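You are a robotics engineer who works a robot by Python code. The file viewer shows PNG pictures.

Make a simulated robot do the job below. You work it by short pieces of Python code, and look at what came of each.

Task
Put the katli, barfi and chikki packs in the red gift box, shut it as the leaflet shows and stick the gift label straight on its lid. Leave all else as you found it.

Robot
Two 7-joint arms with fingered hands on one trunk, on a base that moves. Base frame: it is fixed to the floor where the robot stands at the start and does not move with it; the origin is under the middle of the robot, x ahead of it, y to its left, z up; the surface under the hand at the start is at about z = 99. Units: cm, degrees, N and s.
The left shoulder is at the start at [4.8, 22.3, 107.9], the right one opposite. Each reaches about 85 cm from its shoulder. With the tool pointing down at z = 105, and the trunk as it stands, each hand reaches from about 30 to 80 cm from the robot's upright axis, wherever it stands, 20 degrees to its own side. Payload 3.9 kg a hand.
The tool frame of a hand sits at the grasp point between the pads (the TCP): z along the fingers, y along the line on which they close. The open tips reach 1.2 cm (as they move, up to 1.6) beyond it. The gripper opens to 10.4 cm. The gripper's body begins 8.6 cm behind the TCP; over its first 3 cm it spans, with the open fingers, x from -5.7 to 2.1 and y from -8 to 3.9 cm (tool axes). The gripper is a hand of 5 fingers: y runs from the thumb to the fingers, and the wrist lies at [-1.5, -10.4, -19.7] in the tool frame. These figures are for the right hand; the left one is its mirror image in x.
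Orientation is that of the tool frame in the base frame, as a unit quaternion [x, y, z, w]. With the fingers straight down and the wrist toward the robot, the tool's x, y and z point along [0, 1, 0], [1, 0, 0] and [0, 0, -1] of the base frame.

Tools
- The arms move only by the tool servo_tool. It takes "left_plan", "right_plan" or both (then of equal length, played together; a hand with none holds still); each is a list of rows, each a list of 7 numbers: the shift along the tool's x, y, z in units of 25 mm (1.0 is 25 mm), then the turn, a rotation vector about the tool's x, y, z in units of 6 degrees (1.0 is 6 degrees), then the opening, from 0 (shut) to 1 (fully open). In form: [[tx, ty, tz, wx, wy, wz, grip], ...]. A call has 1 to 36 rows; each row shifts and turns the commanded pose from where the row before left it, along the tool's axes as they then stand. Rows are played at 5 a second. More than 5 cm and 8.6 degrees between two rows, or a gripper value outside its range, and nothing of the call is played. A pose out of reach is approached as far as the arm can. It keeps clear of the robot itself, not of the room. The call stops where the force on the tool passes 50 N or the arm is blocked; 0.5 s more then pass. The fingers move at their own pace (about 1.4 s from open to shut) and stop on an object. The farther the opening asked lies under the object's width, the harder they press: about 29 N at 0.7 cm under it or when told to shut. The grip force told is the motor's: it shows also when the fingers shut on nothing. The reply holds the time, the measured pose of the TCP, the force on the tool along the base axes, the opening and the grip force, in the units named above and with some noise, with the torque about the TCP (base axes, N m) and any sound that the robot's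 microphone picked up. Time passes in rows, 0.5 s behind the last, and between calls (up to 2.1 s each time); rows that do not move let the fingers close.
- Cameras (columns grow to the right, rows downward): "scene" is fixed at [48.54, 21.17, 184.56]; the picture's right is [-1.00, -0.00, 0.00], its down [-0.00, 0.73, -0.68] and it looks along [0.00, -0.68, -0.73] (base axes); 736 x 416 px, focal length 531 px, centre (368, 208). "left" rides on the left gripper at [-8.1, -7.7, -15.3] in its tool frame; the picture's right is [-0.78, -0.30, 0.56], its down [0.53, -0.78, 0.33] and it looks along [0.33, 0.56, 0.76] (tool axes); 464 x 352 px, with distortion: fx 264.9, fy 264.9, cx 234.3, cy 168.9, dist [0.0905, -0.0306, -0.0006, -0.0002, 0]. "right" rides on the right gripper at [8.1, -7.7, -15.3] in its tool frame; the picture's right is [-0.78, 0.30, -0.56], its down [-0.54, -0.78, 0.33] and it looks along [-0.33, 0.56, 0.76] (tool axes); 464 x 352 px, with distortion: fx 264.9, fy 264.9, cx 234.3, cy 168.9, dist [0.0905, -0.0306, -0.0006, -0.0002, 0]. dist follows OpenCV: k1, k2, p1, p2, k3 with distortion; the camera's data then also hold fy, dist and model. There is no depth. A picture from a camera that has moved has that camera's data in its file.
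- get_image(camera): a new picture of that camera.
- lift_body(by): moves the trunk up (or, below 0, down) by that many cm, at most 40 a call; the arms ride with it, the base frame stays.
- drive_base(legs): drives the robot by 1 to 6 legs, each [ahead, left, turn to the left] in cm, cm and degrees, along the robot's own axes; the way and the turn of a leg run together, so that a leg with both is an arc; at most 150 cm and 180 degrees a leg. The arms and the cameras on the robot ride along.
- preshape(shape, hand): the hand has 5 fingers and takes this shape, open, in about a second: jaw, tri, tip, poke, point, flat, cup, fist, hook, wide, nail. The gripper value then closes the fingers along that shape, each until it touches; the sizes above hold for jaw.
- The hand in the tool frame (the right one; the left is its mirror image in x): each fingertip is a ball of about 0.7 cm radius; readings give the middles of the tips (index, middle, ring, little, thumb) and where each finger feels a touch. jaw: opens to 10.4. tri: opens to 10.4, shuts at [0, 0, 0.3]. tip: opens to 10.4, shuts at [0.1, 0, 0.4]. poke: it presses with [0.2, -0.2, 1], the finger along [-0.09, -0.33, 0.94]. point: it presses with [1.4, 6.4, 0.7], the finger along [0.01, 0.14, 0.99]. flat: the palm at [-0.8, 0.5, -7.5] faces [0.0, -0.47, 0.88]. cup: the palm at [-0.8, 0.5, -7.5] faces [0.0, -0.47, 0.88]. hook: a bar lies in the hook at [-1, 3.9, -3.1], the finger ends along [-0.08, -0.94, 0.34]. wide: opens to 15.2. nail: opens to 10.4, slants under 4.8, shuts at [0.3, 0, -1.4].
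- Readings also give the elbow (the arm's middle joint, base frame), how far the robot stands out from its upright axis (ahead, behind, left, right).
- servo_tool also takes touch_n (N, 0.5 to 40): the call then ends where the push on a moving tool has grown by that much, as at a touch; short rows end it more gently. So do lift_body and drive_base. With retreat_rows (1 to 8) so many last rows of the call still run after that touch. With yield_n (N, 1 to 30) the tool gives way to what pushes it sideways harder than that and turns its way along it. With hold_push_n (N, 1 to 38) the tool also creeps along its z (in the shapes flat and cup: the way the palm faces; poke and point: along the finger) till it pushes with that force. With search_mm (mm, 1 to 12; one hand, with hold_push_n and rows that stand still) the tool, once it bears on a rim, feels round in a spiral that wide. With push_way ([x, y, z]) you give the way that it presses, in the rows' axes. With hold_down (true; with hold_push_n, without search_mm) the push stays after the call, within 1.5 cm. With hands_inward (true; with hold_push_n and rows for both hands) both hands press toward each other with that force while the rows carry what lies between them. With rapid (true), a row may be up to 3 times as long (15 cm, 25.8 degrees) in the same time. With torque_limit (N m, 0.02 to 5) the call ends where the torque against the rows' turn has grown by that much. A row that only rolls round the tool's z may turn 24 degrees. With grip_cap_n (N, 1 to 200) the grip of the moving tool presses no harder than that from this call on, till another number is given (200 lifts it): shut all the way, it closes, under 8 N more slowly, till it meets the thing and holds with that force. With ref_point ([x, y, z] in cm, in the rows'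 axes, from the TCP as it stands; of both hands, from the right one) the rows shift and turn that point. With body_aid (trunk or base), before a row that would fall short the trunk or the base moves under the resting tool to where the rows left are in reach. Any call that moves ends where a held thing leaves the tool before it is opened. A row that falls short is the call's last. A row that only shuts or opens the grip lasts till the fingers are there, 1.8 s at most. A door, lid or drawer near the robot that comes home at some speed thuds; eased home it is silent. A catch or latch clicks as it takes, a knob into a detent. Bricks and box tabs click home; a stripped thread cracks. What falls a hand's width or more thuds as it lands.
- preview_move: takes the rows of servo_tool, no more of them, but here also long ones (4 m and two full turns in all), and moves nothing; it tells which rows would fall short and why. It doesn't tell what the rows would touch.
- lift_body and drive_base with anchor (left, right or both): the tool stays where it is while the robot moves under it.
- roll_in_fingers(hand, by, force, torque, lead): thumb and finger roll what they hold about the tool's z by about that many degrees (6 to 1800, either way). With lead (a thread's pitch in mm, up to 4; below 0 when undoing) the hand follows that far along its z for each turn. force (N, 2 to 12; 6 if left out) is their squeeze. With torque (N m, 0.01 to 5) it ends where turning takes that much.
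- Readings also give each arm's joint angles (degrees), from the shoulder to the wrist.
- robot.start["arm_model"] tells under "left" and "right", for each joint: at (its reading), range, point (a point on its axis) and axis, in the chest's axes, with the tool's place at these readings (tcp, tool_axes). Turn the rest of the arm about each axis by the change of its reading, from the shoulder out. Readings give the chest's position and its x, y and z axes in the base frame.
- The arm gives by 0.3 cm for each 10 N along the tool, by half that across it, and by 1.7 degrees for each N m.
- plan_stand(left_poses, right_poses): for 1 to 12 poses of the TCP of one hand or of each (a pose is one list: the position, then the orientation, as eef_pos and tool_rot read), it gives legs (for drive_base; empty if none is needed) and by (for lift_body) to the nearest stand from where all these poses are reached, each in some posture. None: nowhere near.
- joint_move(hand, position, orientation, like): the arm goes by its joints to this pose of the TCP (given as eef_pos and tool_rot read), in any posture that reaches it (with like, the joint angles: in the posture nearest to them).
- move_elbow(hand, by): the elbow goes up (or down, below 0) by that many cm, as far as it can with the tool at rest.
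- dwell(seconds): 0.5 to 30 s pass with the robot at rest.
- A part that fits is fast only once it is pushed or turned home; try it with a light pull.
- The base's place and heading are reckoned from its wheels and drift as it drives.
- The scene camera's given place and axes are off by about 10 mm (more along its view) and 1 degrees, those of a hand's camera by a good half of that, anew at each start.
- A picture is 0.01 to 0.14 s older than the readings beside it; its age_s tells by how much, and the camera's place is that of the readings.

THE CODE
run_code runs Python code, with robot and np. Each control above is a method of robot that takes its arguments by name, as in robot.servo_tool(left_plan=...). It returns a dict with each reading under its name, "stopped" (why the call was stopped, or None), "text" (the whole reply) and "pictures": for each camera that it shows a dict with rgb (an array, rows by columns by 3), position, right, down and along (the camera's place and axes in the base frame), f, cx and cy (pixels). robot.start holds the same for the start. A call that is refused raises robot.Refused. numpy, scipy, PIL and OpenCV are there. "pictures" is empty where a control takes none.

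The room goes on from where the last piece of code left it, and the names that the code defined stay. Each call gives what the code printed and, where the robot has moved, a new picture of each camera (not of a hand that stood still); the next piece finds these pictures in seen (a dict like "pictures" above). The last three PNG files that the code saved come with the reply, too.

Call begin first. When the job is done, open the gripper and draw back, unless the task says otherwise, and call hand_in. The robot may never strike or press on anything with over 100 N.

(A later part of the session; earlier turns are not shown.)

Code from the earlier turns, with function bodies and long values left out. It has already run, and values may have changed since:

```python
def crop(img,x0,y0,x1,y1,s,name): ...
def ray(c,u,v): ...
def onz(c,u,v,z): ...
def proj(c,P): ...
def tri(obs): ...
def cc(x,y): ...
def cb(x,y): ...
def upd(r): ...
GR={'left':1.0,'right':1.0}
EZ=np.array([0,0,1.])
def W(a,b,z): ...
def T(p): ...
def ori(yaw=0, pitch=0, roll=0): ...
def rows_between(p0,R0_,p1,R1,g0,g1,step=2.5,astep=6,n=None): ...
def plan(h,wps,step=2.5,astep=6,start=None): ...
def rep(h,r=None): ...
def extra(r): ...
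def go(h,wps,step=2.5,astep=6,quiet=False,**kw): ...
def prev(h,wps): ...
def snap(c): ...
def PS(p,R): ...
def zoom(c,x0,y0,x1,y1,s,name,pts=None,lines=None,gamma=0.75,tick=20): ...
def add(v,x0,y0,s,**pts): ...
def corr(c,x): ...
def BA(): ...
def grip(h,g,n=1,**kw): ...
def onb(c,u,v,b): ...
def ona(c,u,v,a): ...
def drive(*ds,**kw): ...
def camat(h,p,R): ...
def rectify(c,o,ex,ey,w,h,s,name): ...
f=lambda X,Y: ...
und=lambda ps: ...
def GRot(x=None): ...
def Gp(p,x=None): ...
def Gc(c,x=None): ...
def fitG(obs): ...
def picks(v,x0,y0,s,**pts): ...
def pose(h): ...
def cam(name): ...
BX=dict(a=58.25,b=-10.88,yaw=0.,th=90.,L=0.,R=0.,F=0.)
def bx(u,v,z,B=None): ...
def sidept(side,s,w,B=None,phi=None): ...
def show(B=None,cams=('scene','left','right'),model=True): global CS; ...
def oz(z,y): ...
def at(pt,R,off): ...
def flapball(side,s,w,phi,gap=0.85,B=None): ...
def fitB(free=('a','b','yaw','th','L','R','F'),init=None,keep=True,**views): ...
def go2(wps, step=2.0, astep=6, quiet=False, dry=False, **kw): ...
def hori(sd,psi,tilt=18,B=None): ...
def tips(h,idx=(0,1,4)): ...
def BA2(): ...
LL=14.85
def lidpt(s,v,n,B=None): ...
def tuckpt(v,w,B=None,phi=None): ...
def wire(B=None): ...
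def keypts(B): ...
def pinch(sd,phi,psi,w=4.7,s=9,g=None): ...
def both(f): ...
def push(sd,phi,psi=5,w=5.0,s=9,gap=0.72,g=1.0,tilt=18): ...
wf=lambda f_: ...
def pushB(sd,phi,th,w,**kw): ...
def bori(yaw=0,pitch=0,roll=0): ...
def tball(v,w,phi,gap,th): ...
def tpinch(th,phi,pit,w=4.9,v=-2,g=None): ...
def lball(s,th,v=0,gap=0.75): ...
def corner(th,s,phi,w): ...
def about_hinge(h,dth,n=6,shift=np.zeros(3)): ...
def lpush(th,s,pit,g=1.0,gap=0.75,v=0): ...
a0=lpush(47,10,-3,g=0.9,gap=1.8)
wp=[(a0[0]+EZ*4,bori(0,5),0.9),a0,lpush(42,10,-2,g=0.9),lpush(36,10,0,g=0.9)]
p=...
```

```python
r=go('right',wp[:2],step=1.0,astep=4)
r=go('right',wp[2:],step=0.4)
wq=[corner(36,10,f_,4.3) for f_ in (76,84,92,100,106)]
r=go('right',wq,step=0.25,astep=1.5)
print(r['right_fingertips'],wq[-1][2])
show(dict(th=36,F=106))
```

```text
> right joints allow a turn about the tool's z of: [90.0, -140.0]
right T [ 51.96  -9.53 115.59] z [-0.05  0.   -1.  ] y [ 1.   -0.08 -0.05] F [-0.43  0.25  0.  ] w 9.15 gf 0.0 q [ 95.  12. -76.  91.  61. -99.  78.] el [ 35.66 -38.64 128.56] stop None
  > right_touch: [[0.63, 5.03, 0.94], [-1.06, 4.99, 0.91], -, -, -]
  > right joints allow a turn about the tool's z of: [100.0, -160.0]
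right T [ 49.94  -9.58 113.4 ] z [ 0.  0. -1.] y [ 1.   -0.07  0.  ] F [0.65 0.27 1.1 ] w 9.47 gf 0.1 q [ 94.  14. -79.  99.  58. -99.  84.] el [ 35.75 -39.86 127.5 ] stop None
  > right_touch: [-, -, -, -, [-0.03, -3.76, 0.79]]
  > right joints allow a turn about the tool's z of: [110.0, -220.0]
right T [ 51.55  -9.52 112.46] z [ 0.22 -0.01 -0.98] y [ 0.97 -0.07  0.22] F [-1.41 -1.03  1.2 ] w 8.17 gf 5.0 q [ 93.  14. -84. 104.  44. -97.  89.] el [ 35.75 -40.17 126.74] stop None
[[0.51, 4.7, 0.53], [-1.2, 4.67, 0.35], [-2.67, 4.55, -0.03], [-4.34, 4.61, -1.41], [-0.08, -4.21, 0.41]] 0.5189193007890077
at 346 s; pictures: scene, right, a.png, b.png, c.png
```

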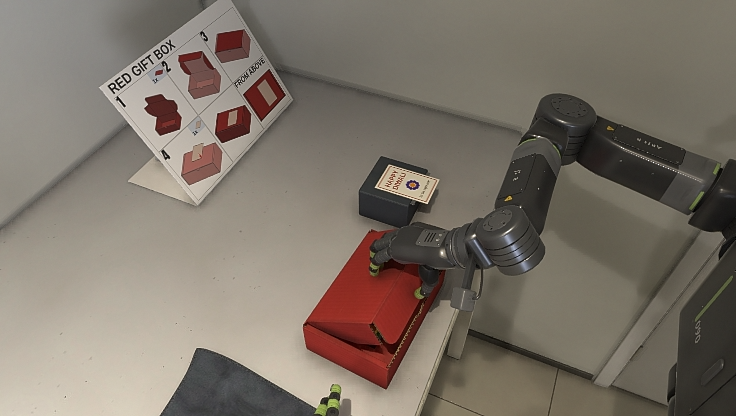

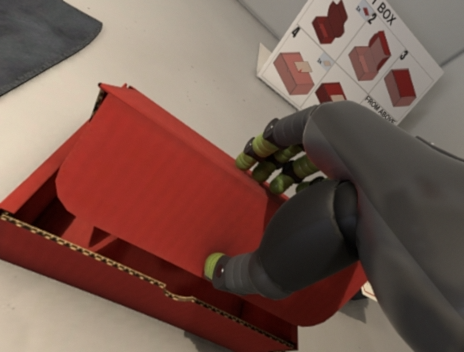

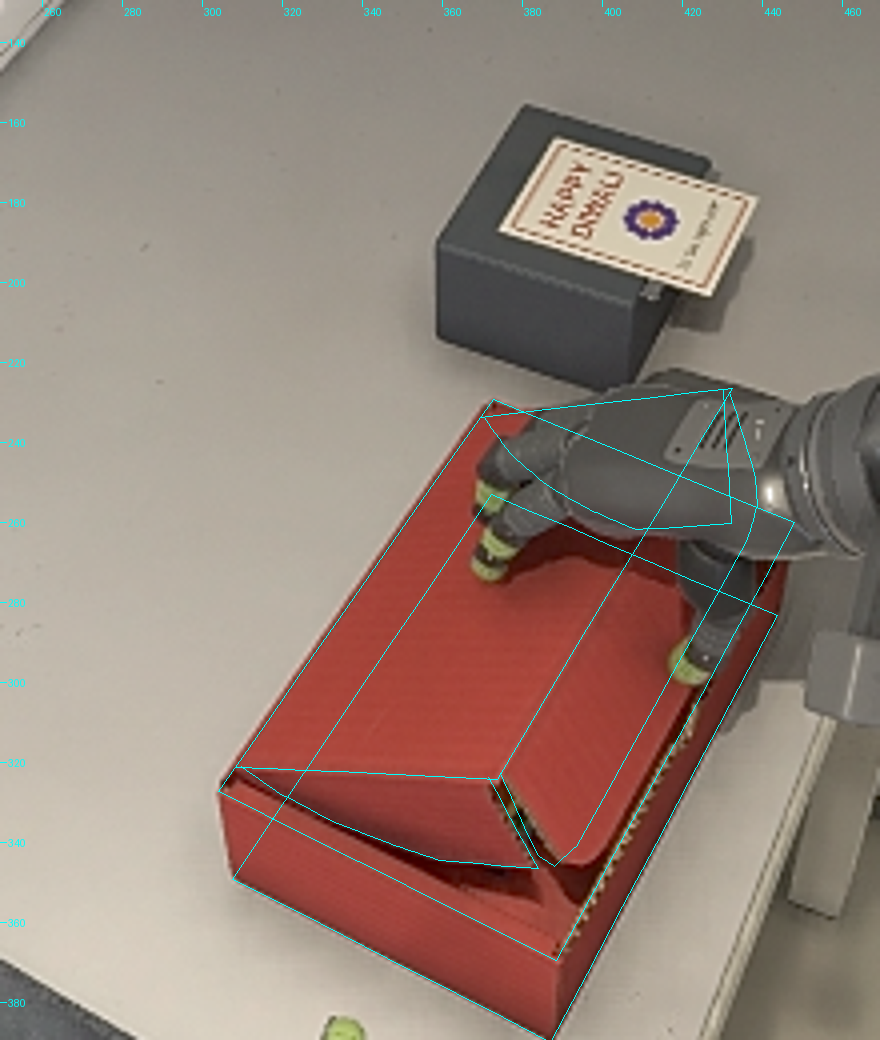

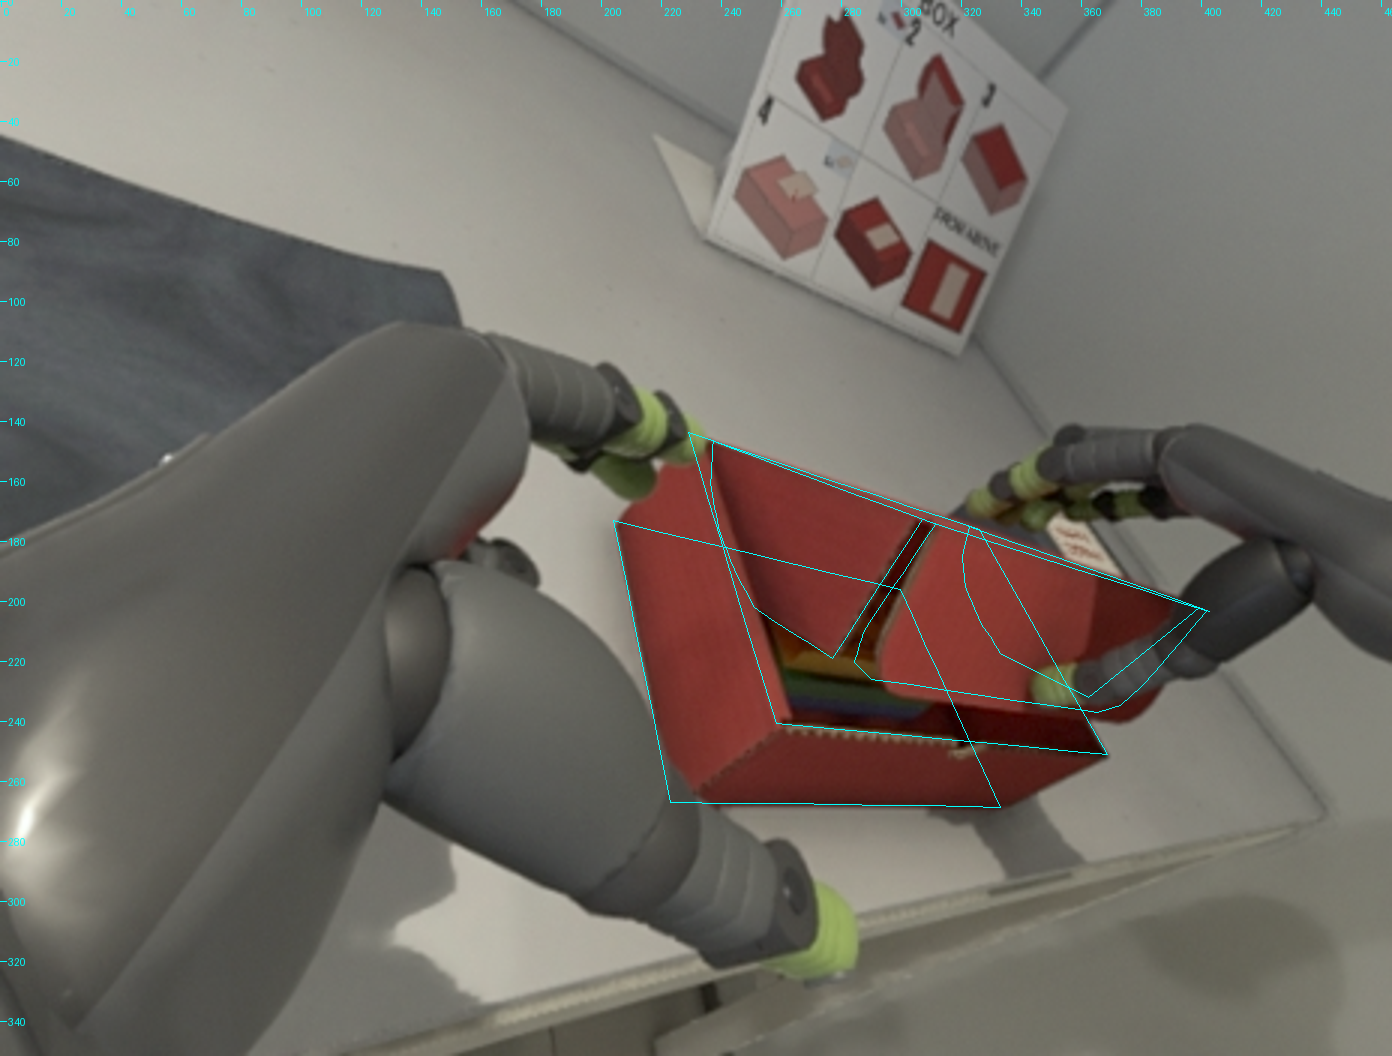

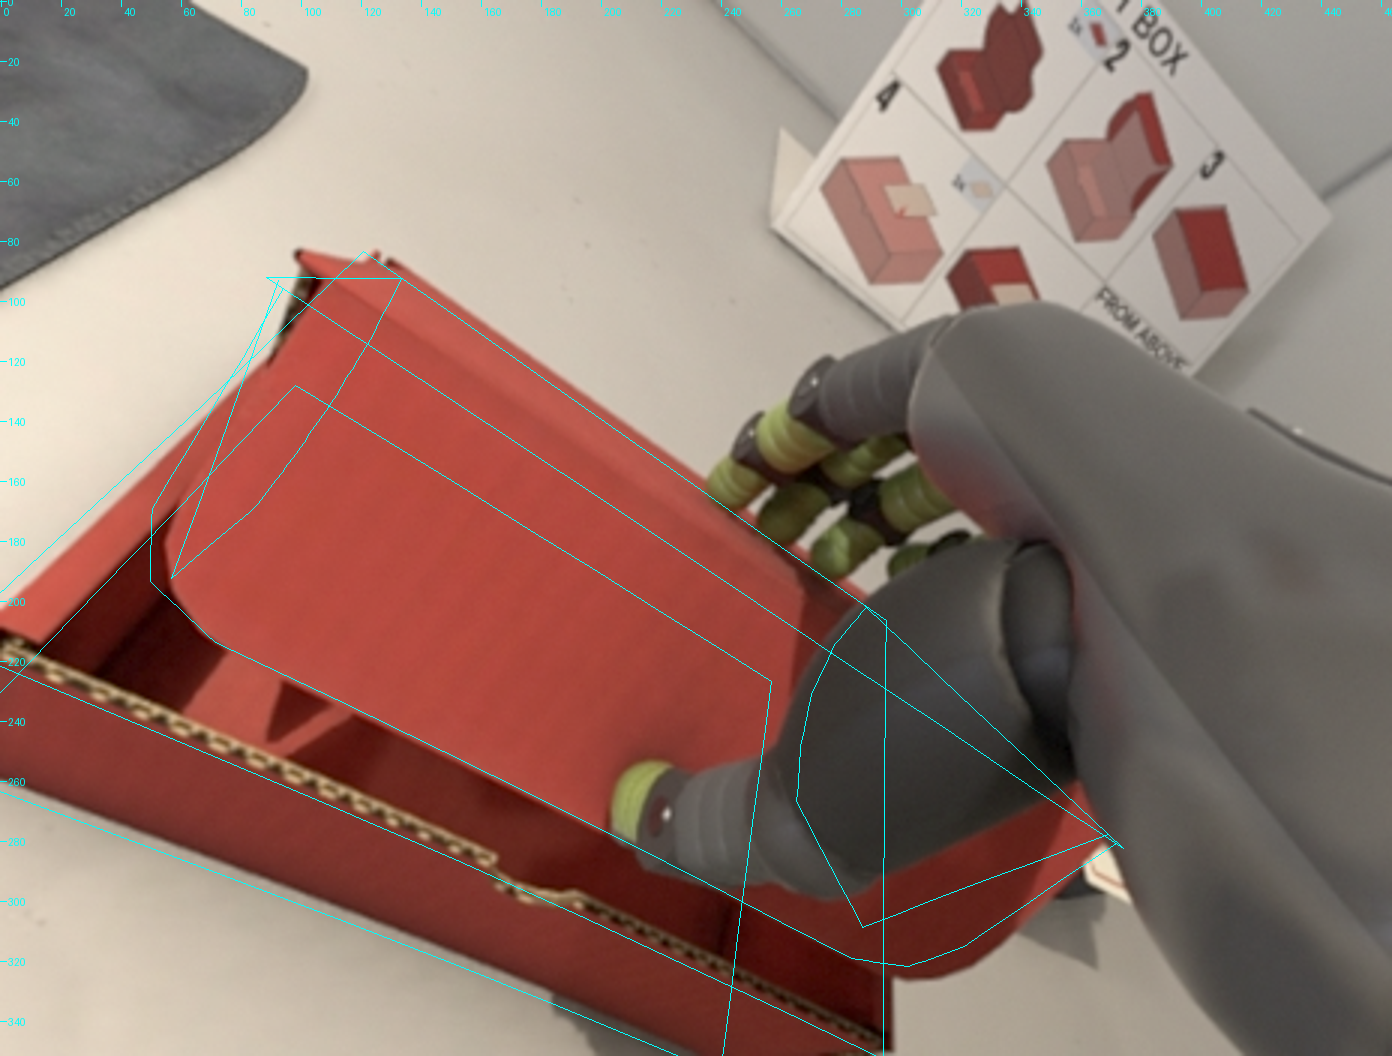

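```python
r=upd(robot.dwell(seconds=1.5));extra(r);rep('right');print(r['right_fingertips'])
show(dict(th=36,F=100),cams=('scene','left'))
```

```text
> right_touch: [-, [-1.02, 3.07, 0.85], -, -, [0.01, -2.77, 0.67]]
right T [ 51.59  -9.48 112.44] z [ 0.22 -0.01 -0.98] y [ 0.97 -0.07  0.22] F [-1.72  1.01  0.7 ] w 5.38 gf 0.8 q [ 93.  14. -84. 104.  44. -97.  89.] el [ 35.75 -40.17 126.74] stop None
[[0.62, 3.61, 0.39], [-1.11, 3.56, 0.34], [-2.75, 3.25, 0.05], [-4.28, 3.15, -1.19], [-0.01, -3.38, 0.28]]
at 351 s; pictures: scene, right, a.png, b.png
```

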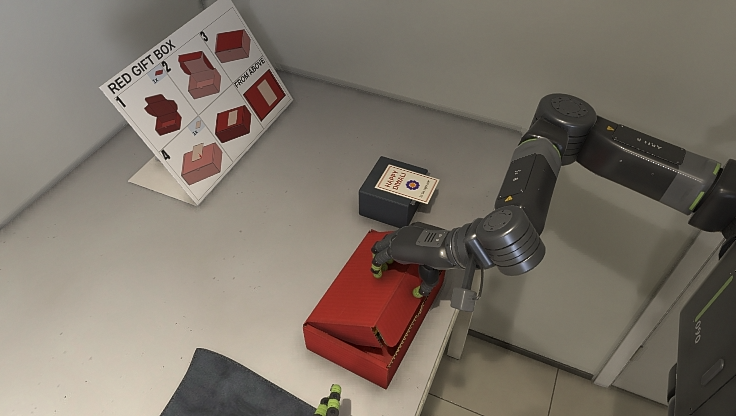

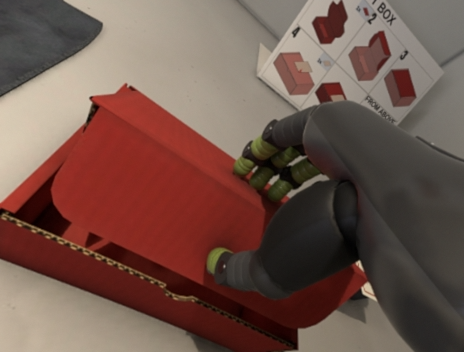

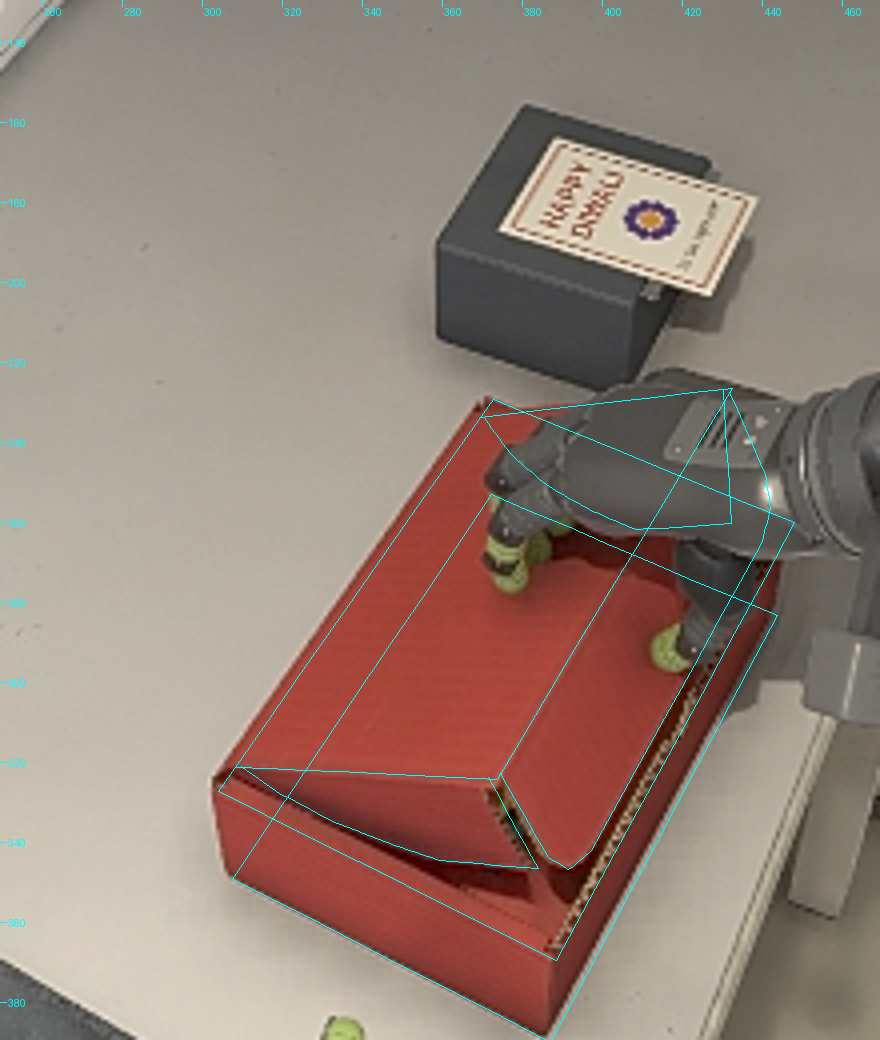

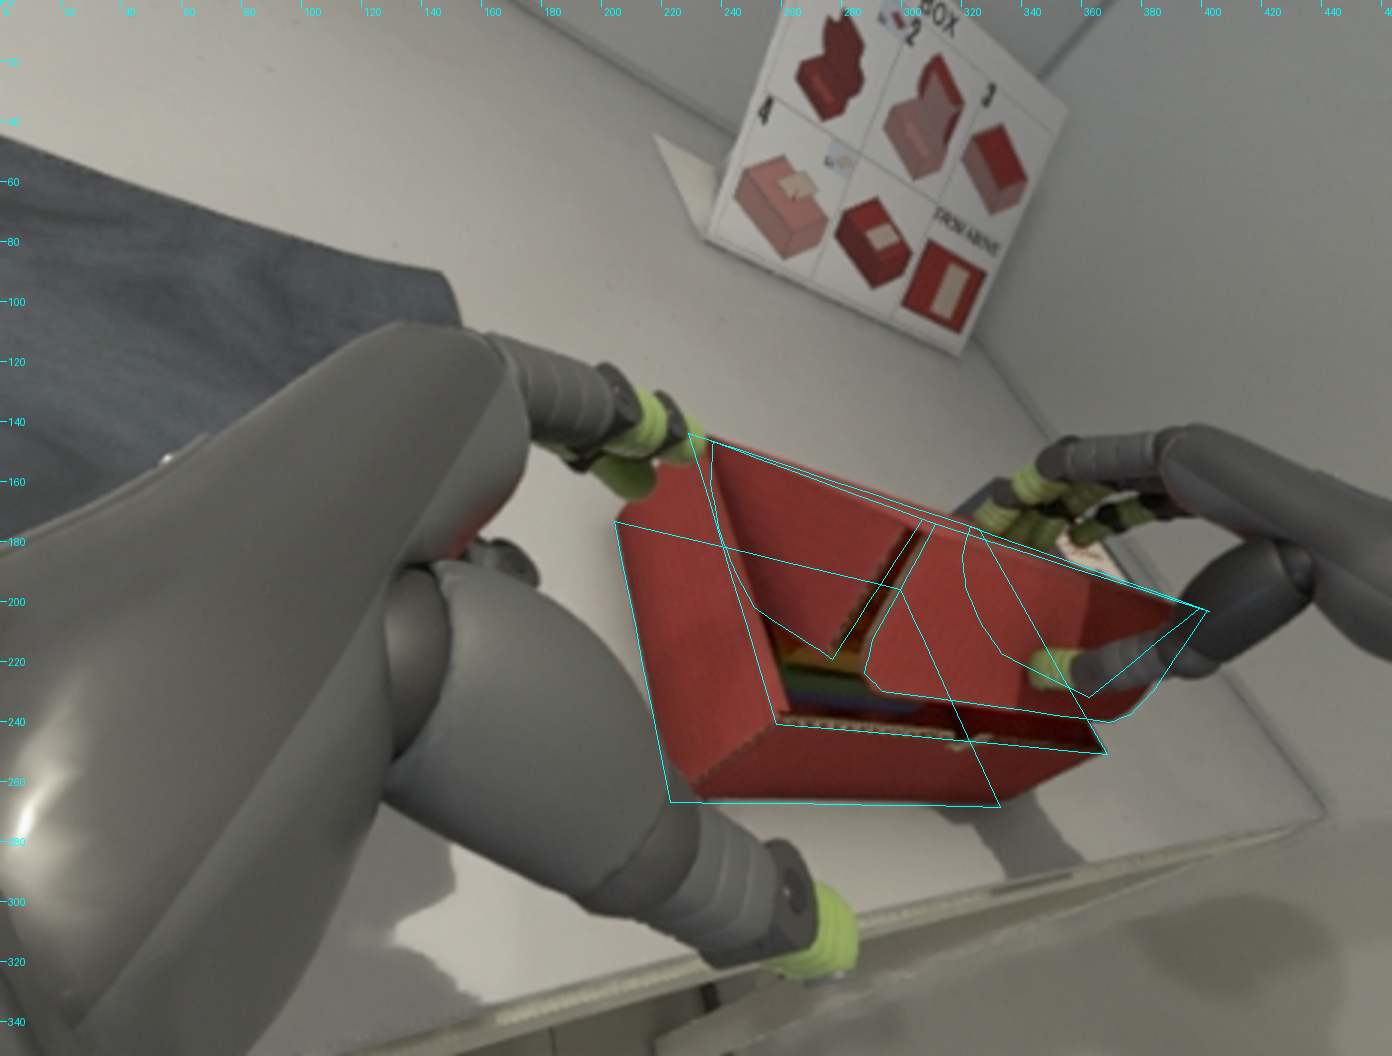

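```python
fitB(init=dict(th=34,F=99),free=('a','b','yaw','th','F'),scene=dict(FLt=(550,960),BLt=(212,785),BLb=(226,873),lidL=(497,787),TL=(566,872)),left=dict(FRt=(1105,748),FRb=(1008,800),lidL=(915,527),lidR=(1200,612),L1=(828,658),TL=(866,682)))
def lidco(P,B=None):
    B=B or BX;o=lidpt(0,0,0,B);return np.array([(P-o)@(lidpt(*e,B)-o) for e in [(1,0,0),(0,1,0),(0,0,1)]])
def contacts():
    t=tips('right');f_=lidco(t[1]);h=lidco(t[2]);p=np.radians(BX['F']);d=np.array([h[0]-LL,h[2]])
    print('finger s,v,n',f_,'thumb w',d@[np.cos(p),np.sin(p)],'gap',d@[np.sin(p),-np.cos(p)])
contacts()
```

```text
{'a': 55.6, 'b': -10.0, 'yaw': -4.2, 'th': 34.3, 'L': 97.7, 'R': 103.5, 'F': 95.5} res [1.3 0.6 0.4 1.2 2.  0.3 3.1 2.9 0.8 1.  0.8]
finger s,v,n [10.39 -0.92 -0.76] thumb w 4.205014433399091 gap 0.7471261551846192
at 351 s; pictures: none, as the robot has not moved
```

```python
def corner(th,s,phi,w,gap=0.7):
    f=lball(s,th,gap=0.72);t=tball(0,w,phi,gap,th);d=f-t;L=np.linalg.norm(d);pit=np.degrees(np.arcsin(d[2]/L));g=(L/2-0.78)/5.15
    return lpush(th,s,pit,g=float(g),gap=0.72)
tg=corner(31,10.6,108,3.8);print(T(tg[0]),tg[2],T(pose('right')[0]))
r=go('right',[(None,None,tg[2])],quiet=True,grip_cap_n=200)
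r=go('right',[tg],step=0.15,astep=1.2)
r=upd(robot.dwell(seconds=0.6));print(r['right_fingertips'],T(r['right_contact_force']))
show(dict(th=31,F=107))
```

```text
[ 51.7   -9.67 111.88] 0.4204873053083441 [ 51.59  -9.48 112.44]
  > right_touch: [[0.52, 2.57, 0.64], [-1.19, 2.85, 1.0], -, -, [0.04, -2.23, 0.72]]
  > right joints allow a turn about the tool's z of: [90.0, -240.0]
right T [ 51.79  -9.61 112.19] z [ 0.33 -0.03 -0.94] y [ 0.94 -0.07  0.33] F [-1.95  1.03  1.9 ] w 4.53 gf 4.9 q [ 94.  14. -88. 108.  37. -98.  94.] el [ 35.24 -40.23 126.25] stop None
[[0.64, 3.13, 0.37], [-1.12, 3.05, 0.31], [-2.64, 2.91, 0.03], [-4.32, 2.83, -1.21], [0.0, -2.77, 0.36]] [-0.59  0.62  2.3 ]
at 358 s; pictures: scene, right, a.png, b.png, c.png
```

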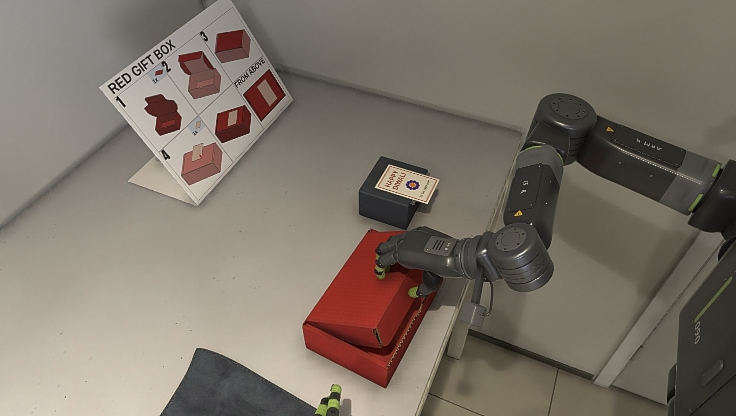

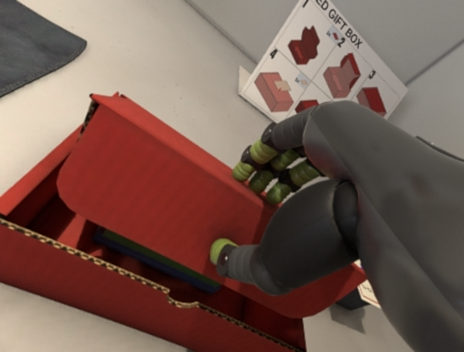

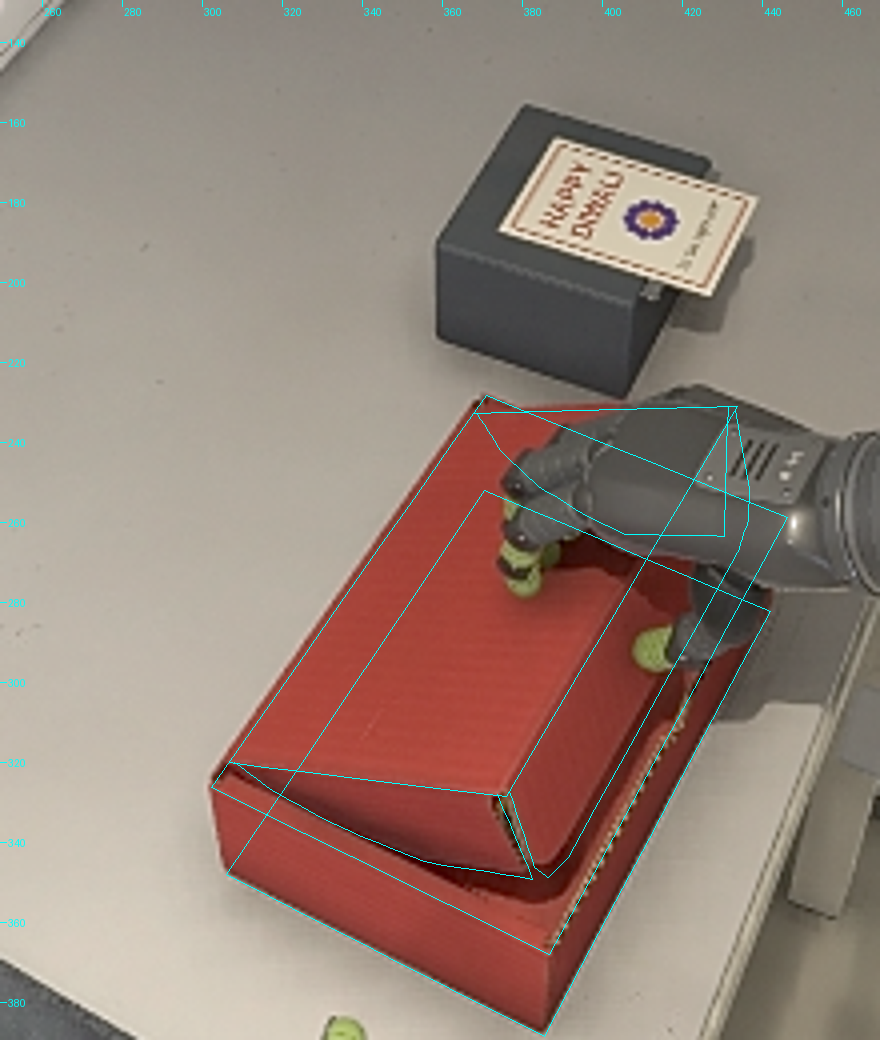

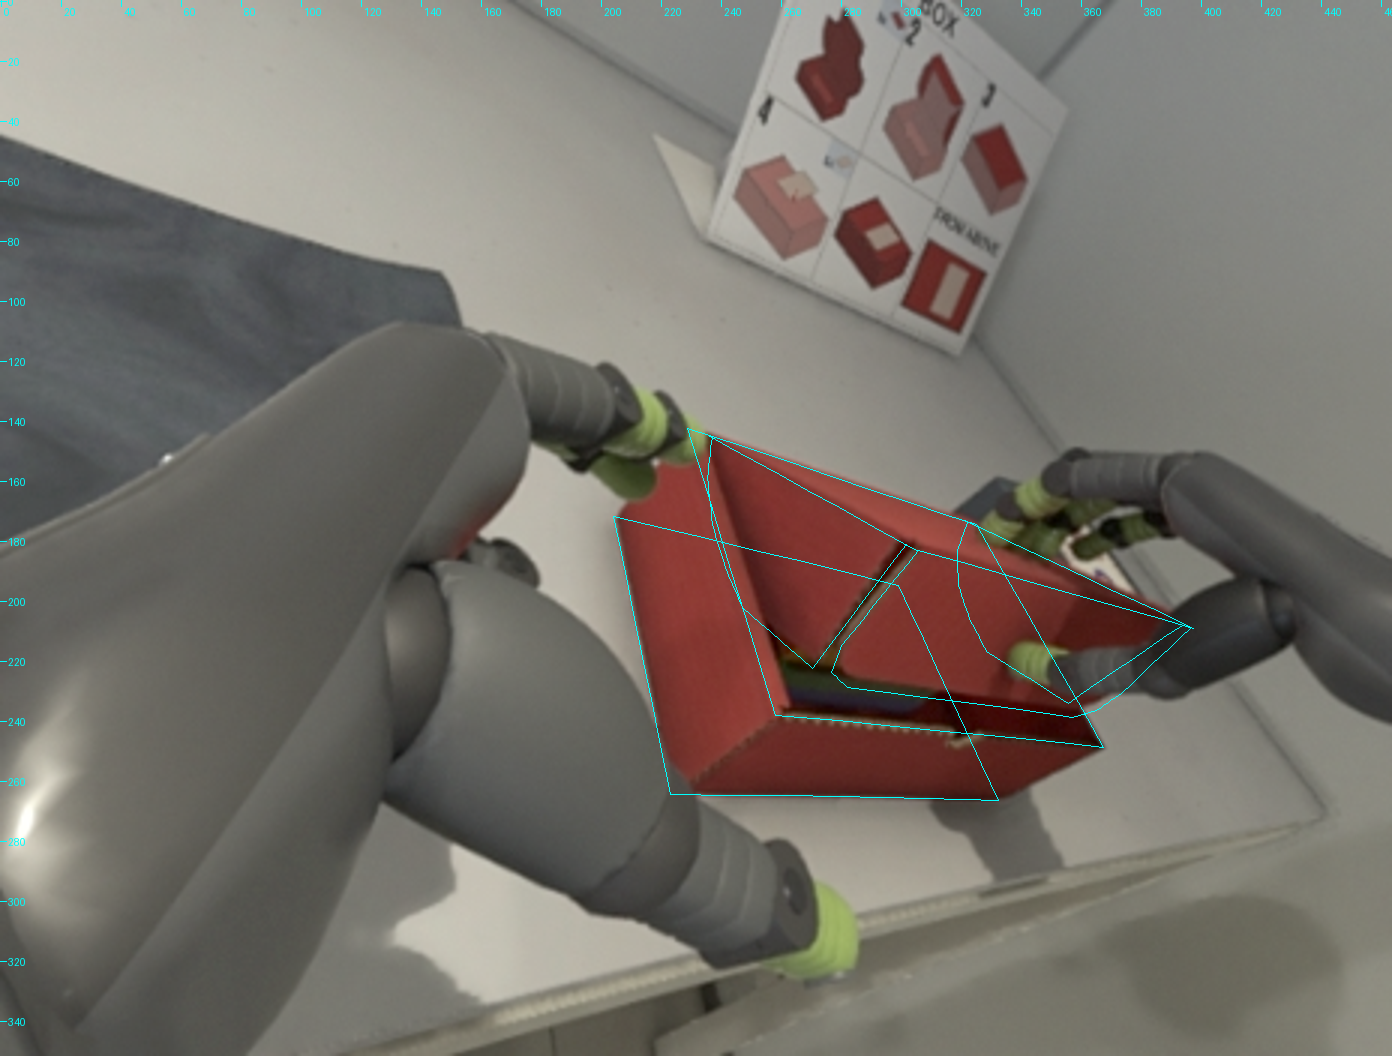

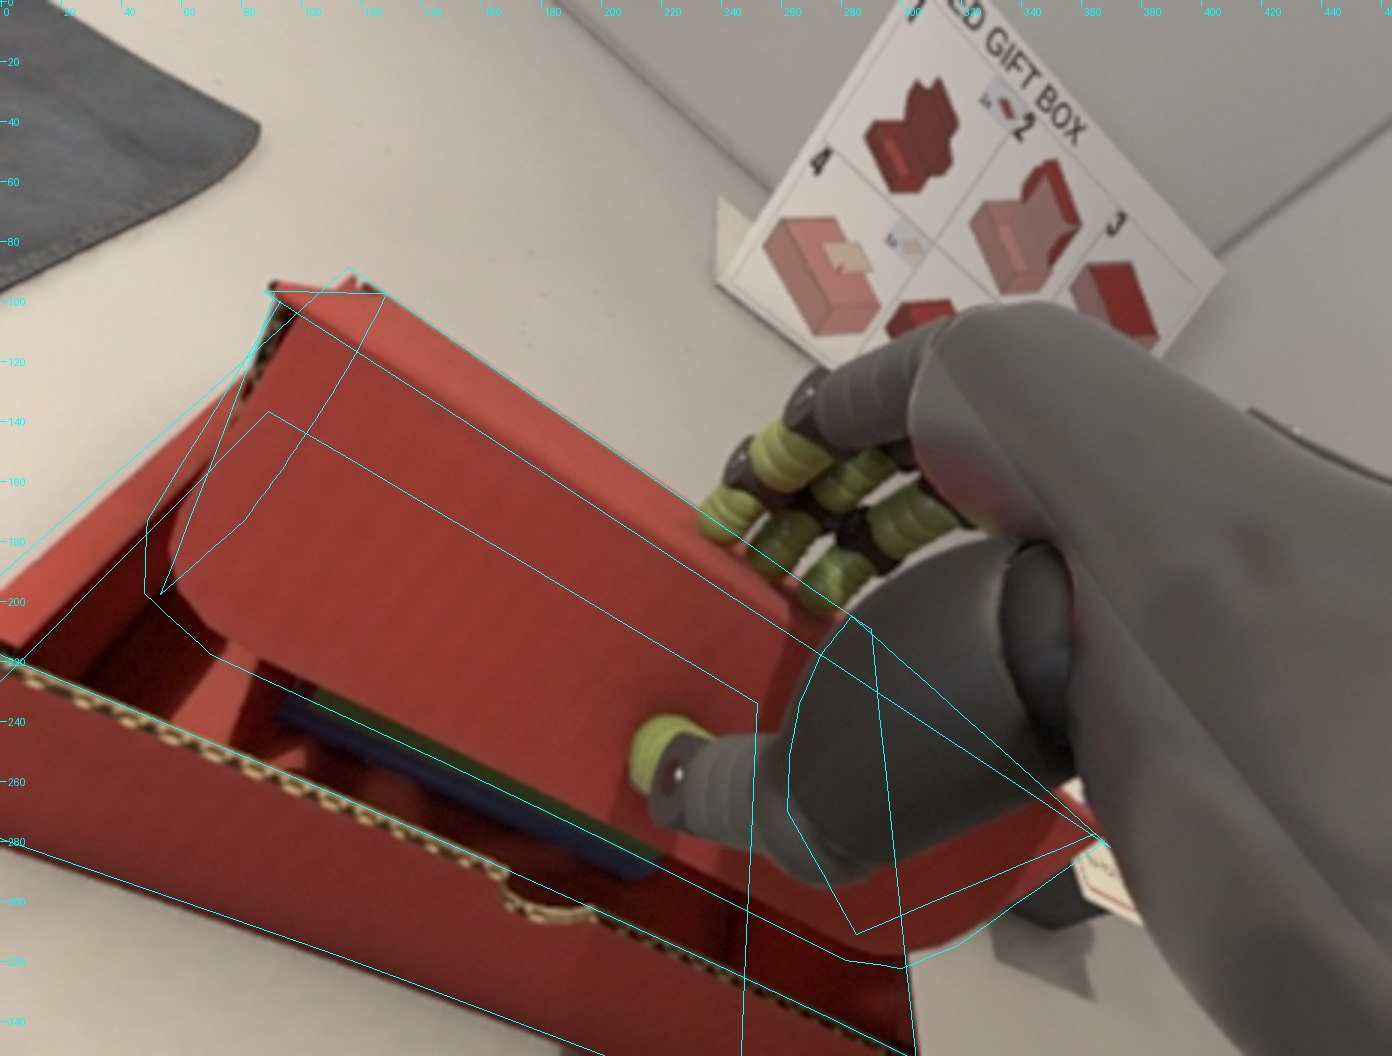

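```python
r=go('right',about_hinge('right',-11),step=0.2,astep=1,touch_n=5)
show(dict(th=20.5,F=107))
```

```text
> right_touch: [-, [-1.14, 2.49, 0.86], -, -, [-0.01, -2.36, 0.67]]
  > right joints allow a turn about the tool's z of: [70.0, -90.0]
right T [ 50.8   -9.57 109.64] z [ 0.51 -0.04 -0.86] y [ 0.86 -0.06  0.51] F [-2.14  0.19  1.6 ] w 4.35 gf 1.1 q [  91.   14.  -96.  114.   22. -102.  101.] el [ 35.7  -39.3  124.84] stop None
at 366 s; pictures: scene, right, a.png, b.png, c.png
```

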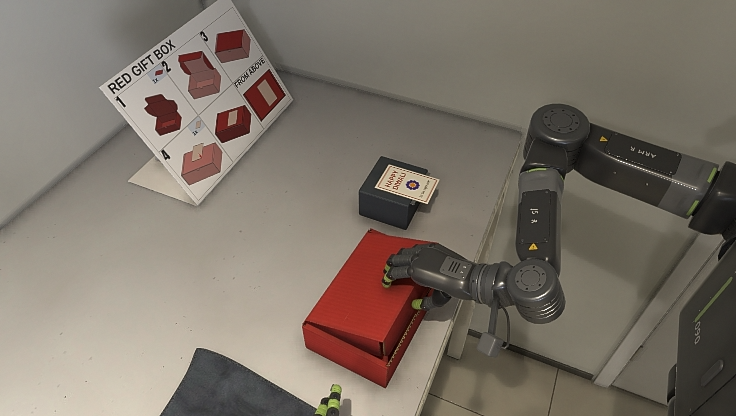

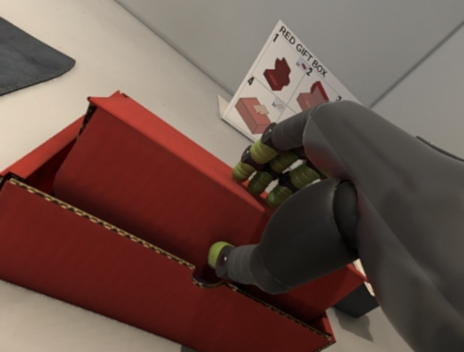

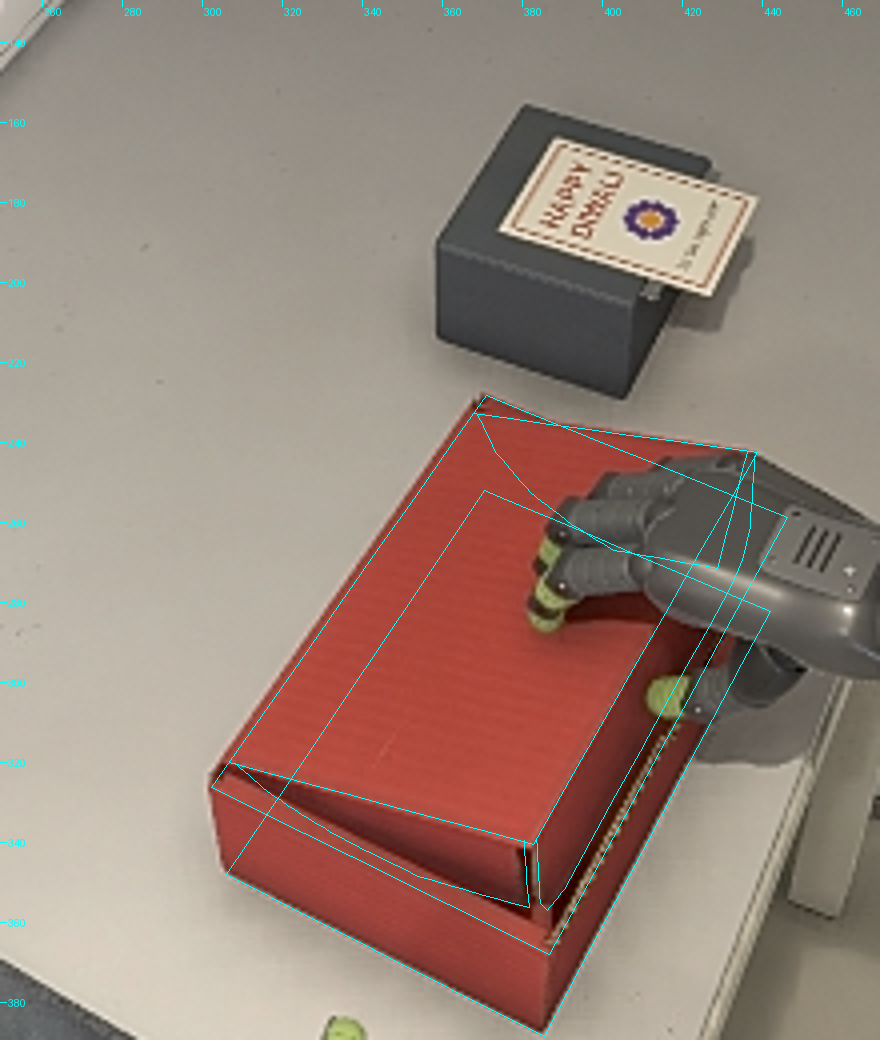

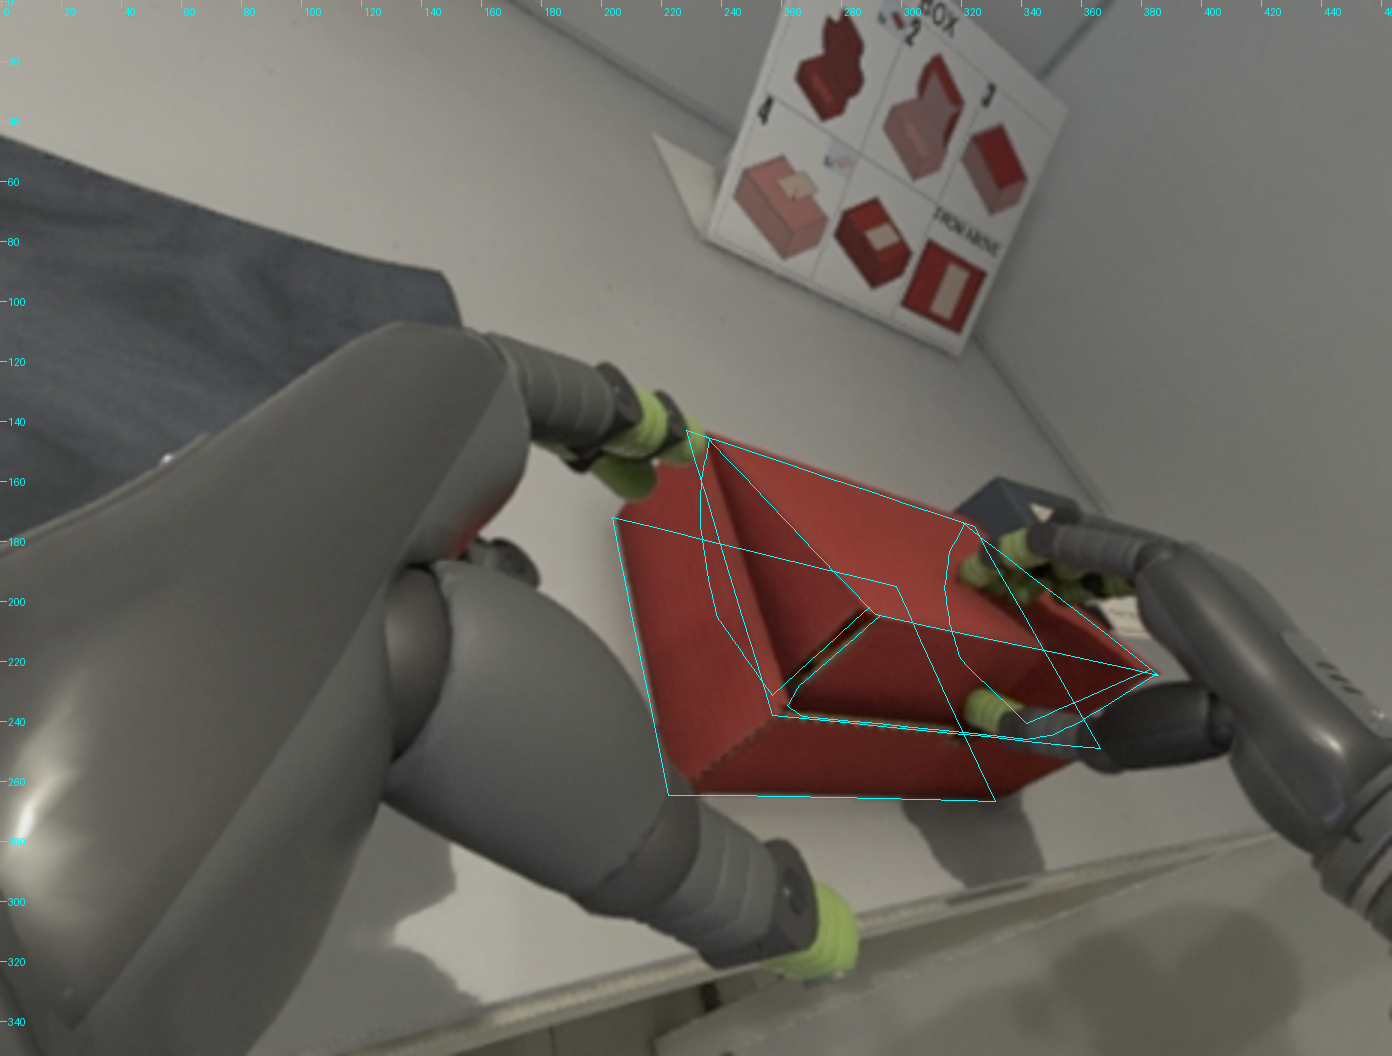

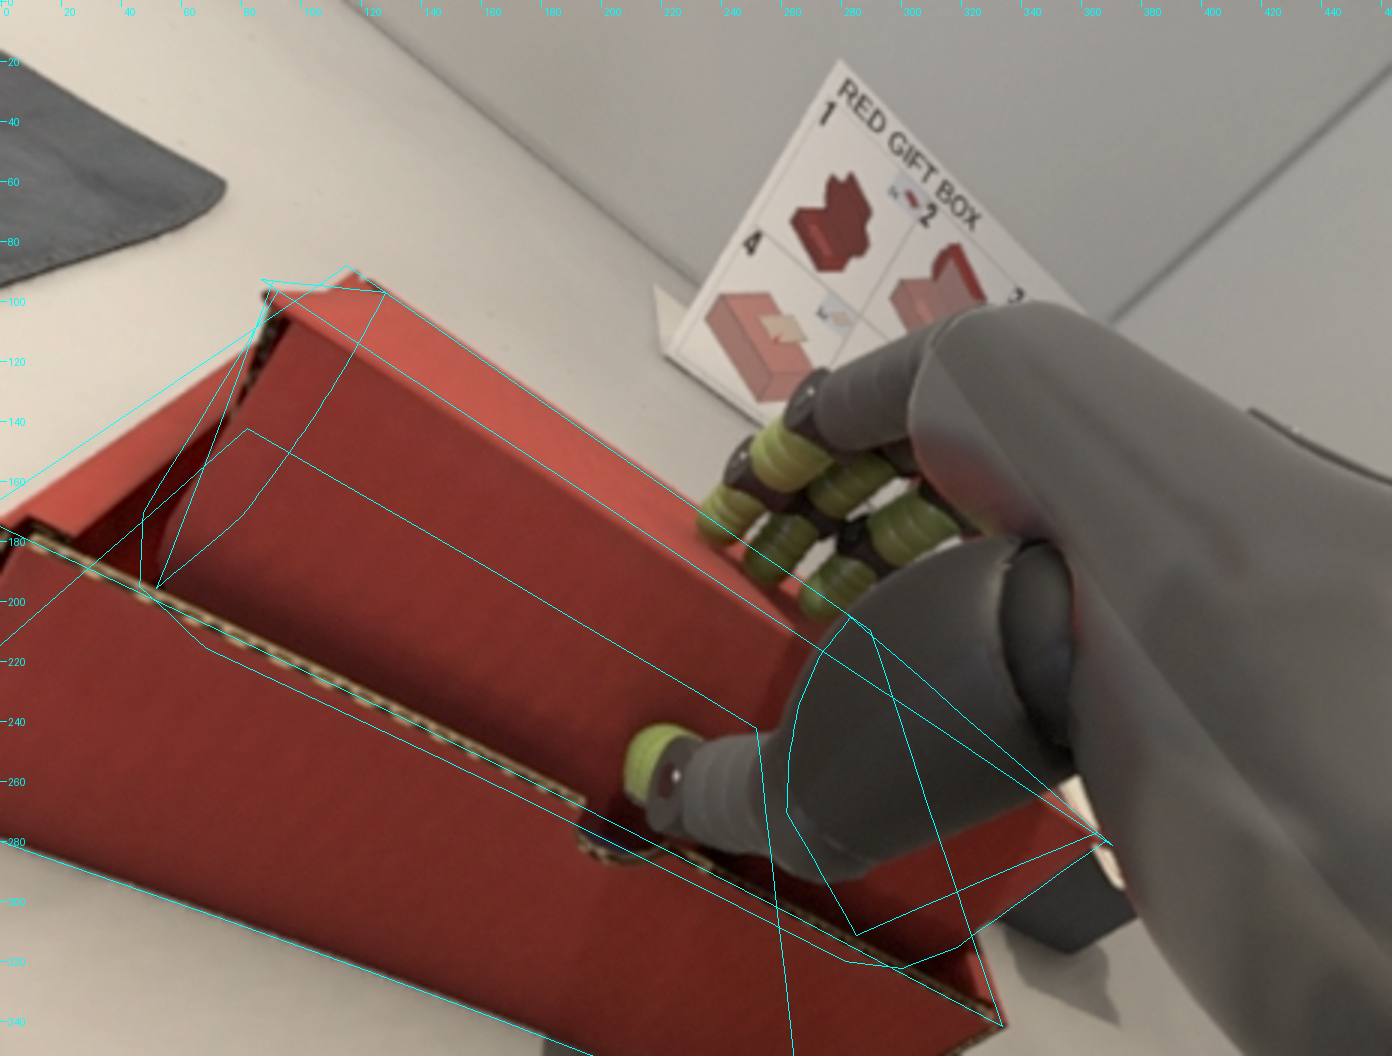

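```python
g=GR['right']
wp=[lpush(t_,s_,p_,g=g,gap=0.72) for t_,s_,p_ in [(20,10.7,24),(18.5,10.9,17),(16,11.2,9),(11,11.5,6),(6,11.7,6)]]
r=go('right',wp,step=0.3,astep=2,touch_n=8)
if not r['stopped']:
    r=go('right',[lpush(t_,11.7,6,g=g,gap=0.72) for t_ in (3,0,-4)],step=0.12,touch_n=8)
show(dict(th=0,F=90),model=False)
```

```text
> right_touch: [-, [-1.05, 2.79, 1.21], -, -, -]
  > right joints allow a turn about the tool's z of: [90.0, -240.0]
  > stopped in row 11 (right hand): the held thing left the tool; the commanded pose is now the measured one
right T [ 50.31  -9.64 110.02] z [ 0.26 -0.02 -0.96] y [ 0.96 -0.07  0.26] F [ 0.93 -0.15  1.2 ] w 4.31 gf 0.1 q [ 91.  15. -87. 109.  40. -99.  94.] el [ 35.58 -40.12 125.38] stop stopped in row 11 (right hand): the held thing left the tool; the commanded pose is now the measured one
at 373 s; pictures: scene, right, a.png, b.png, c.png
```

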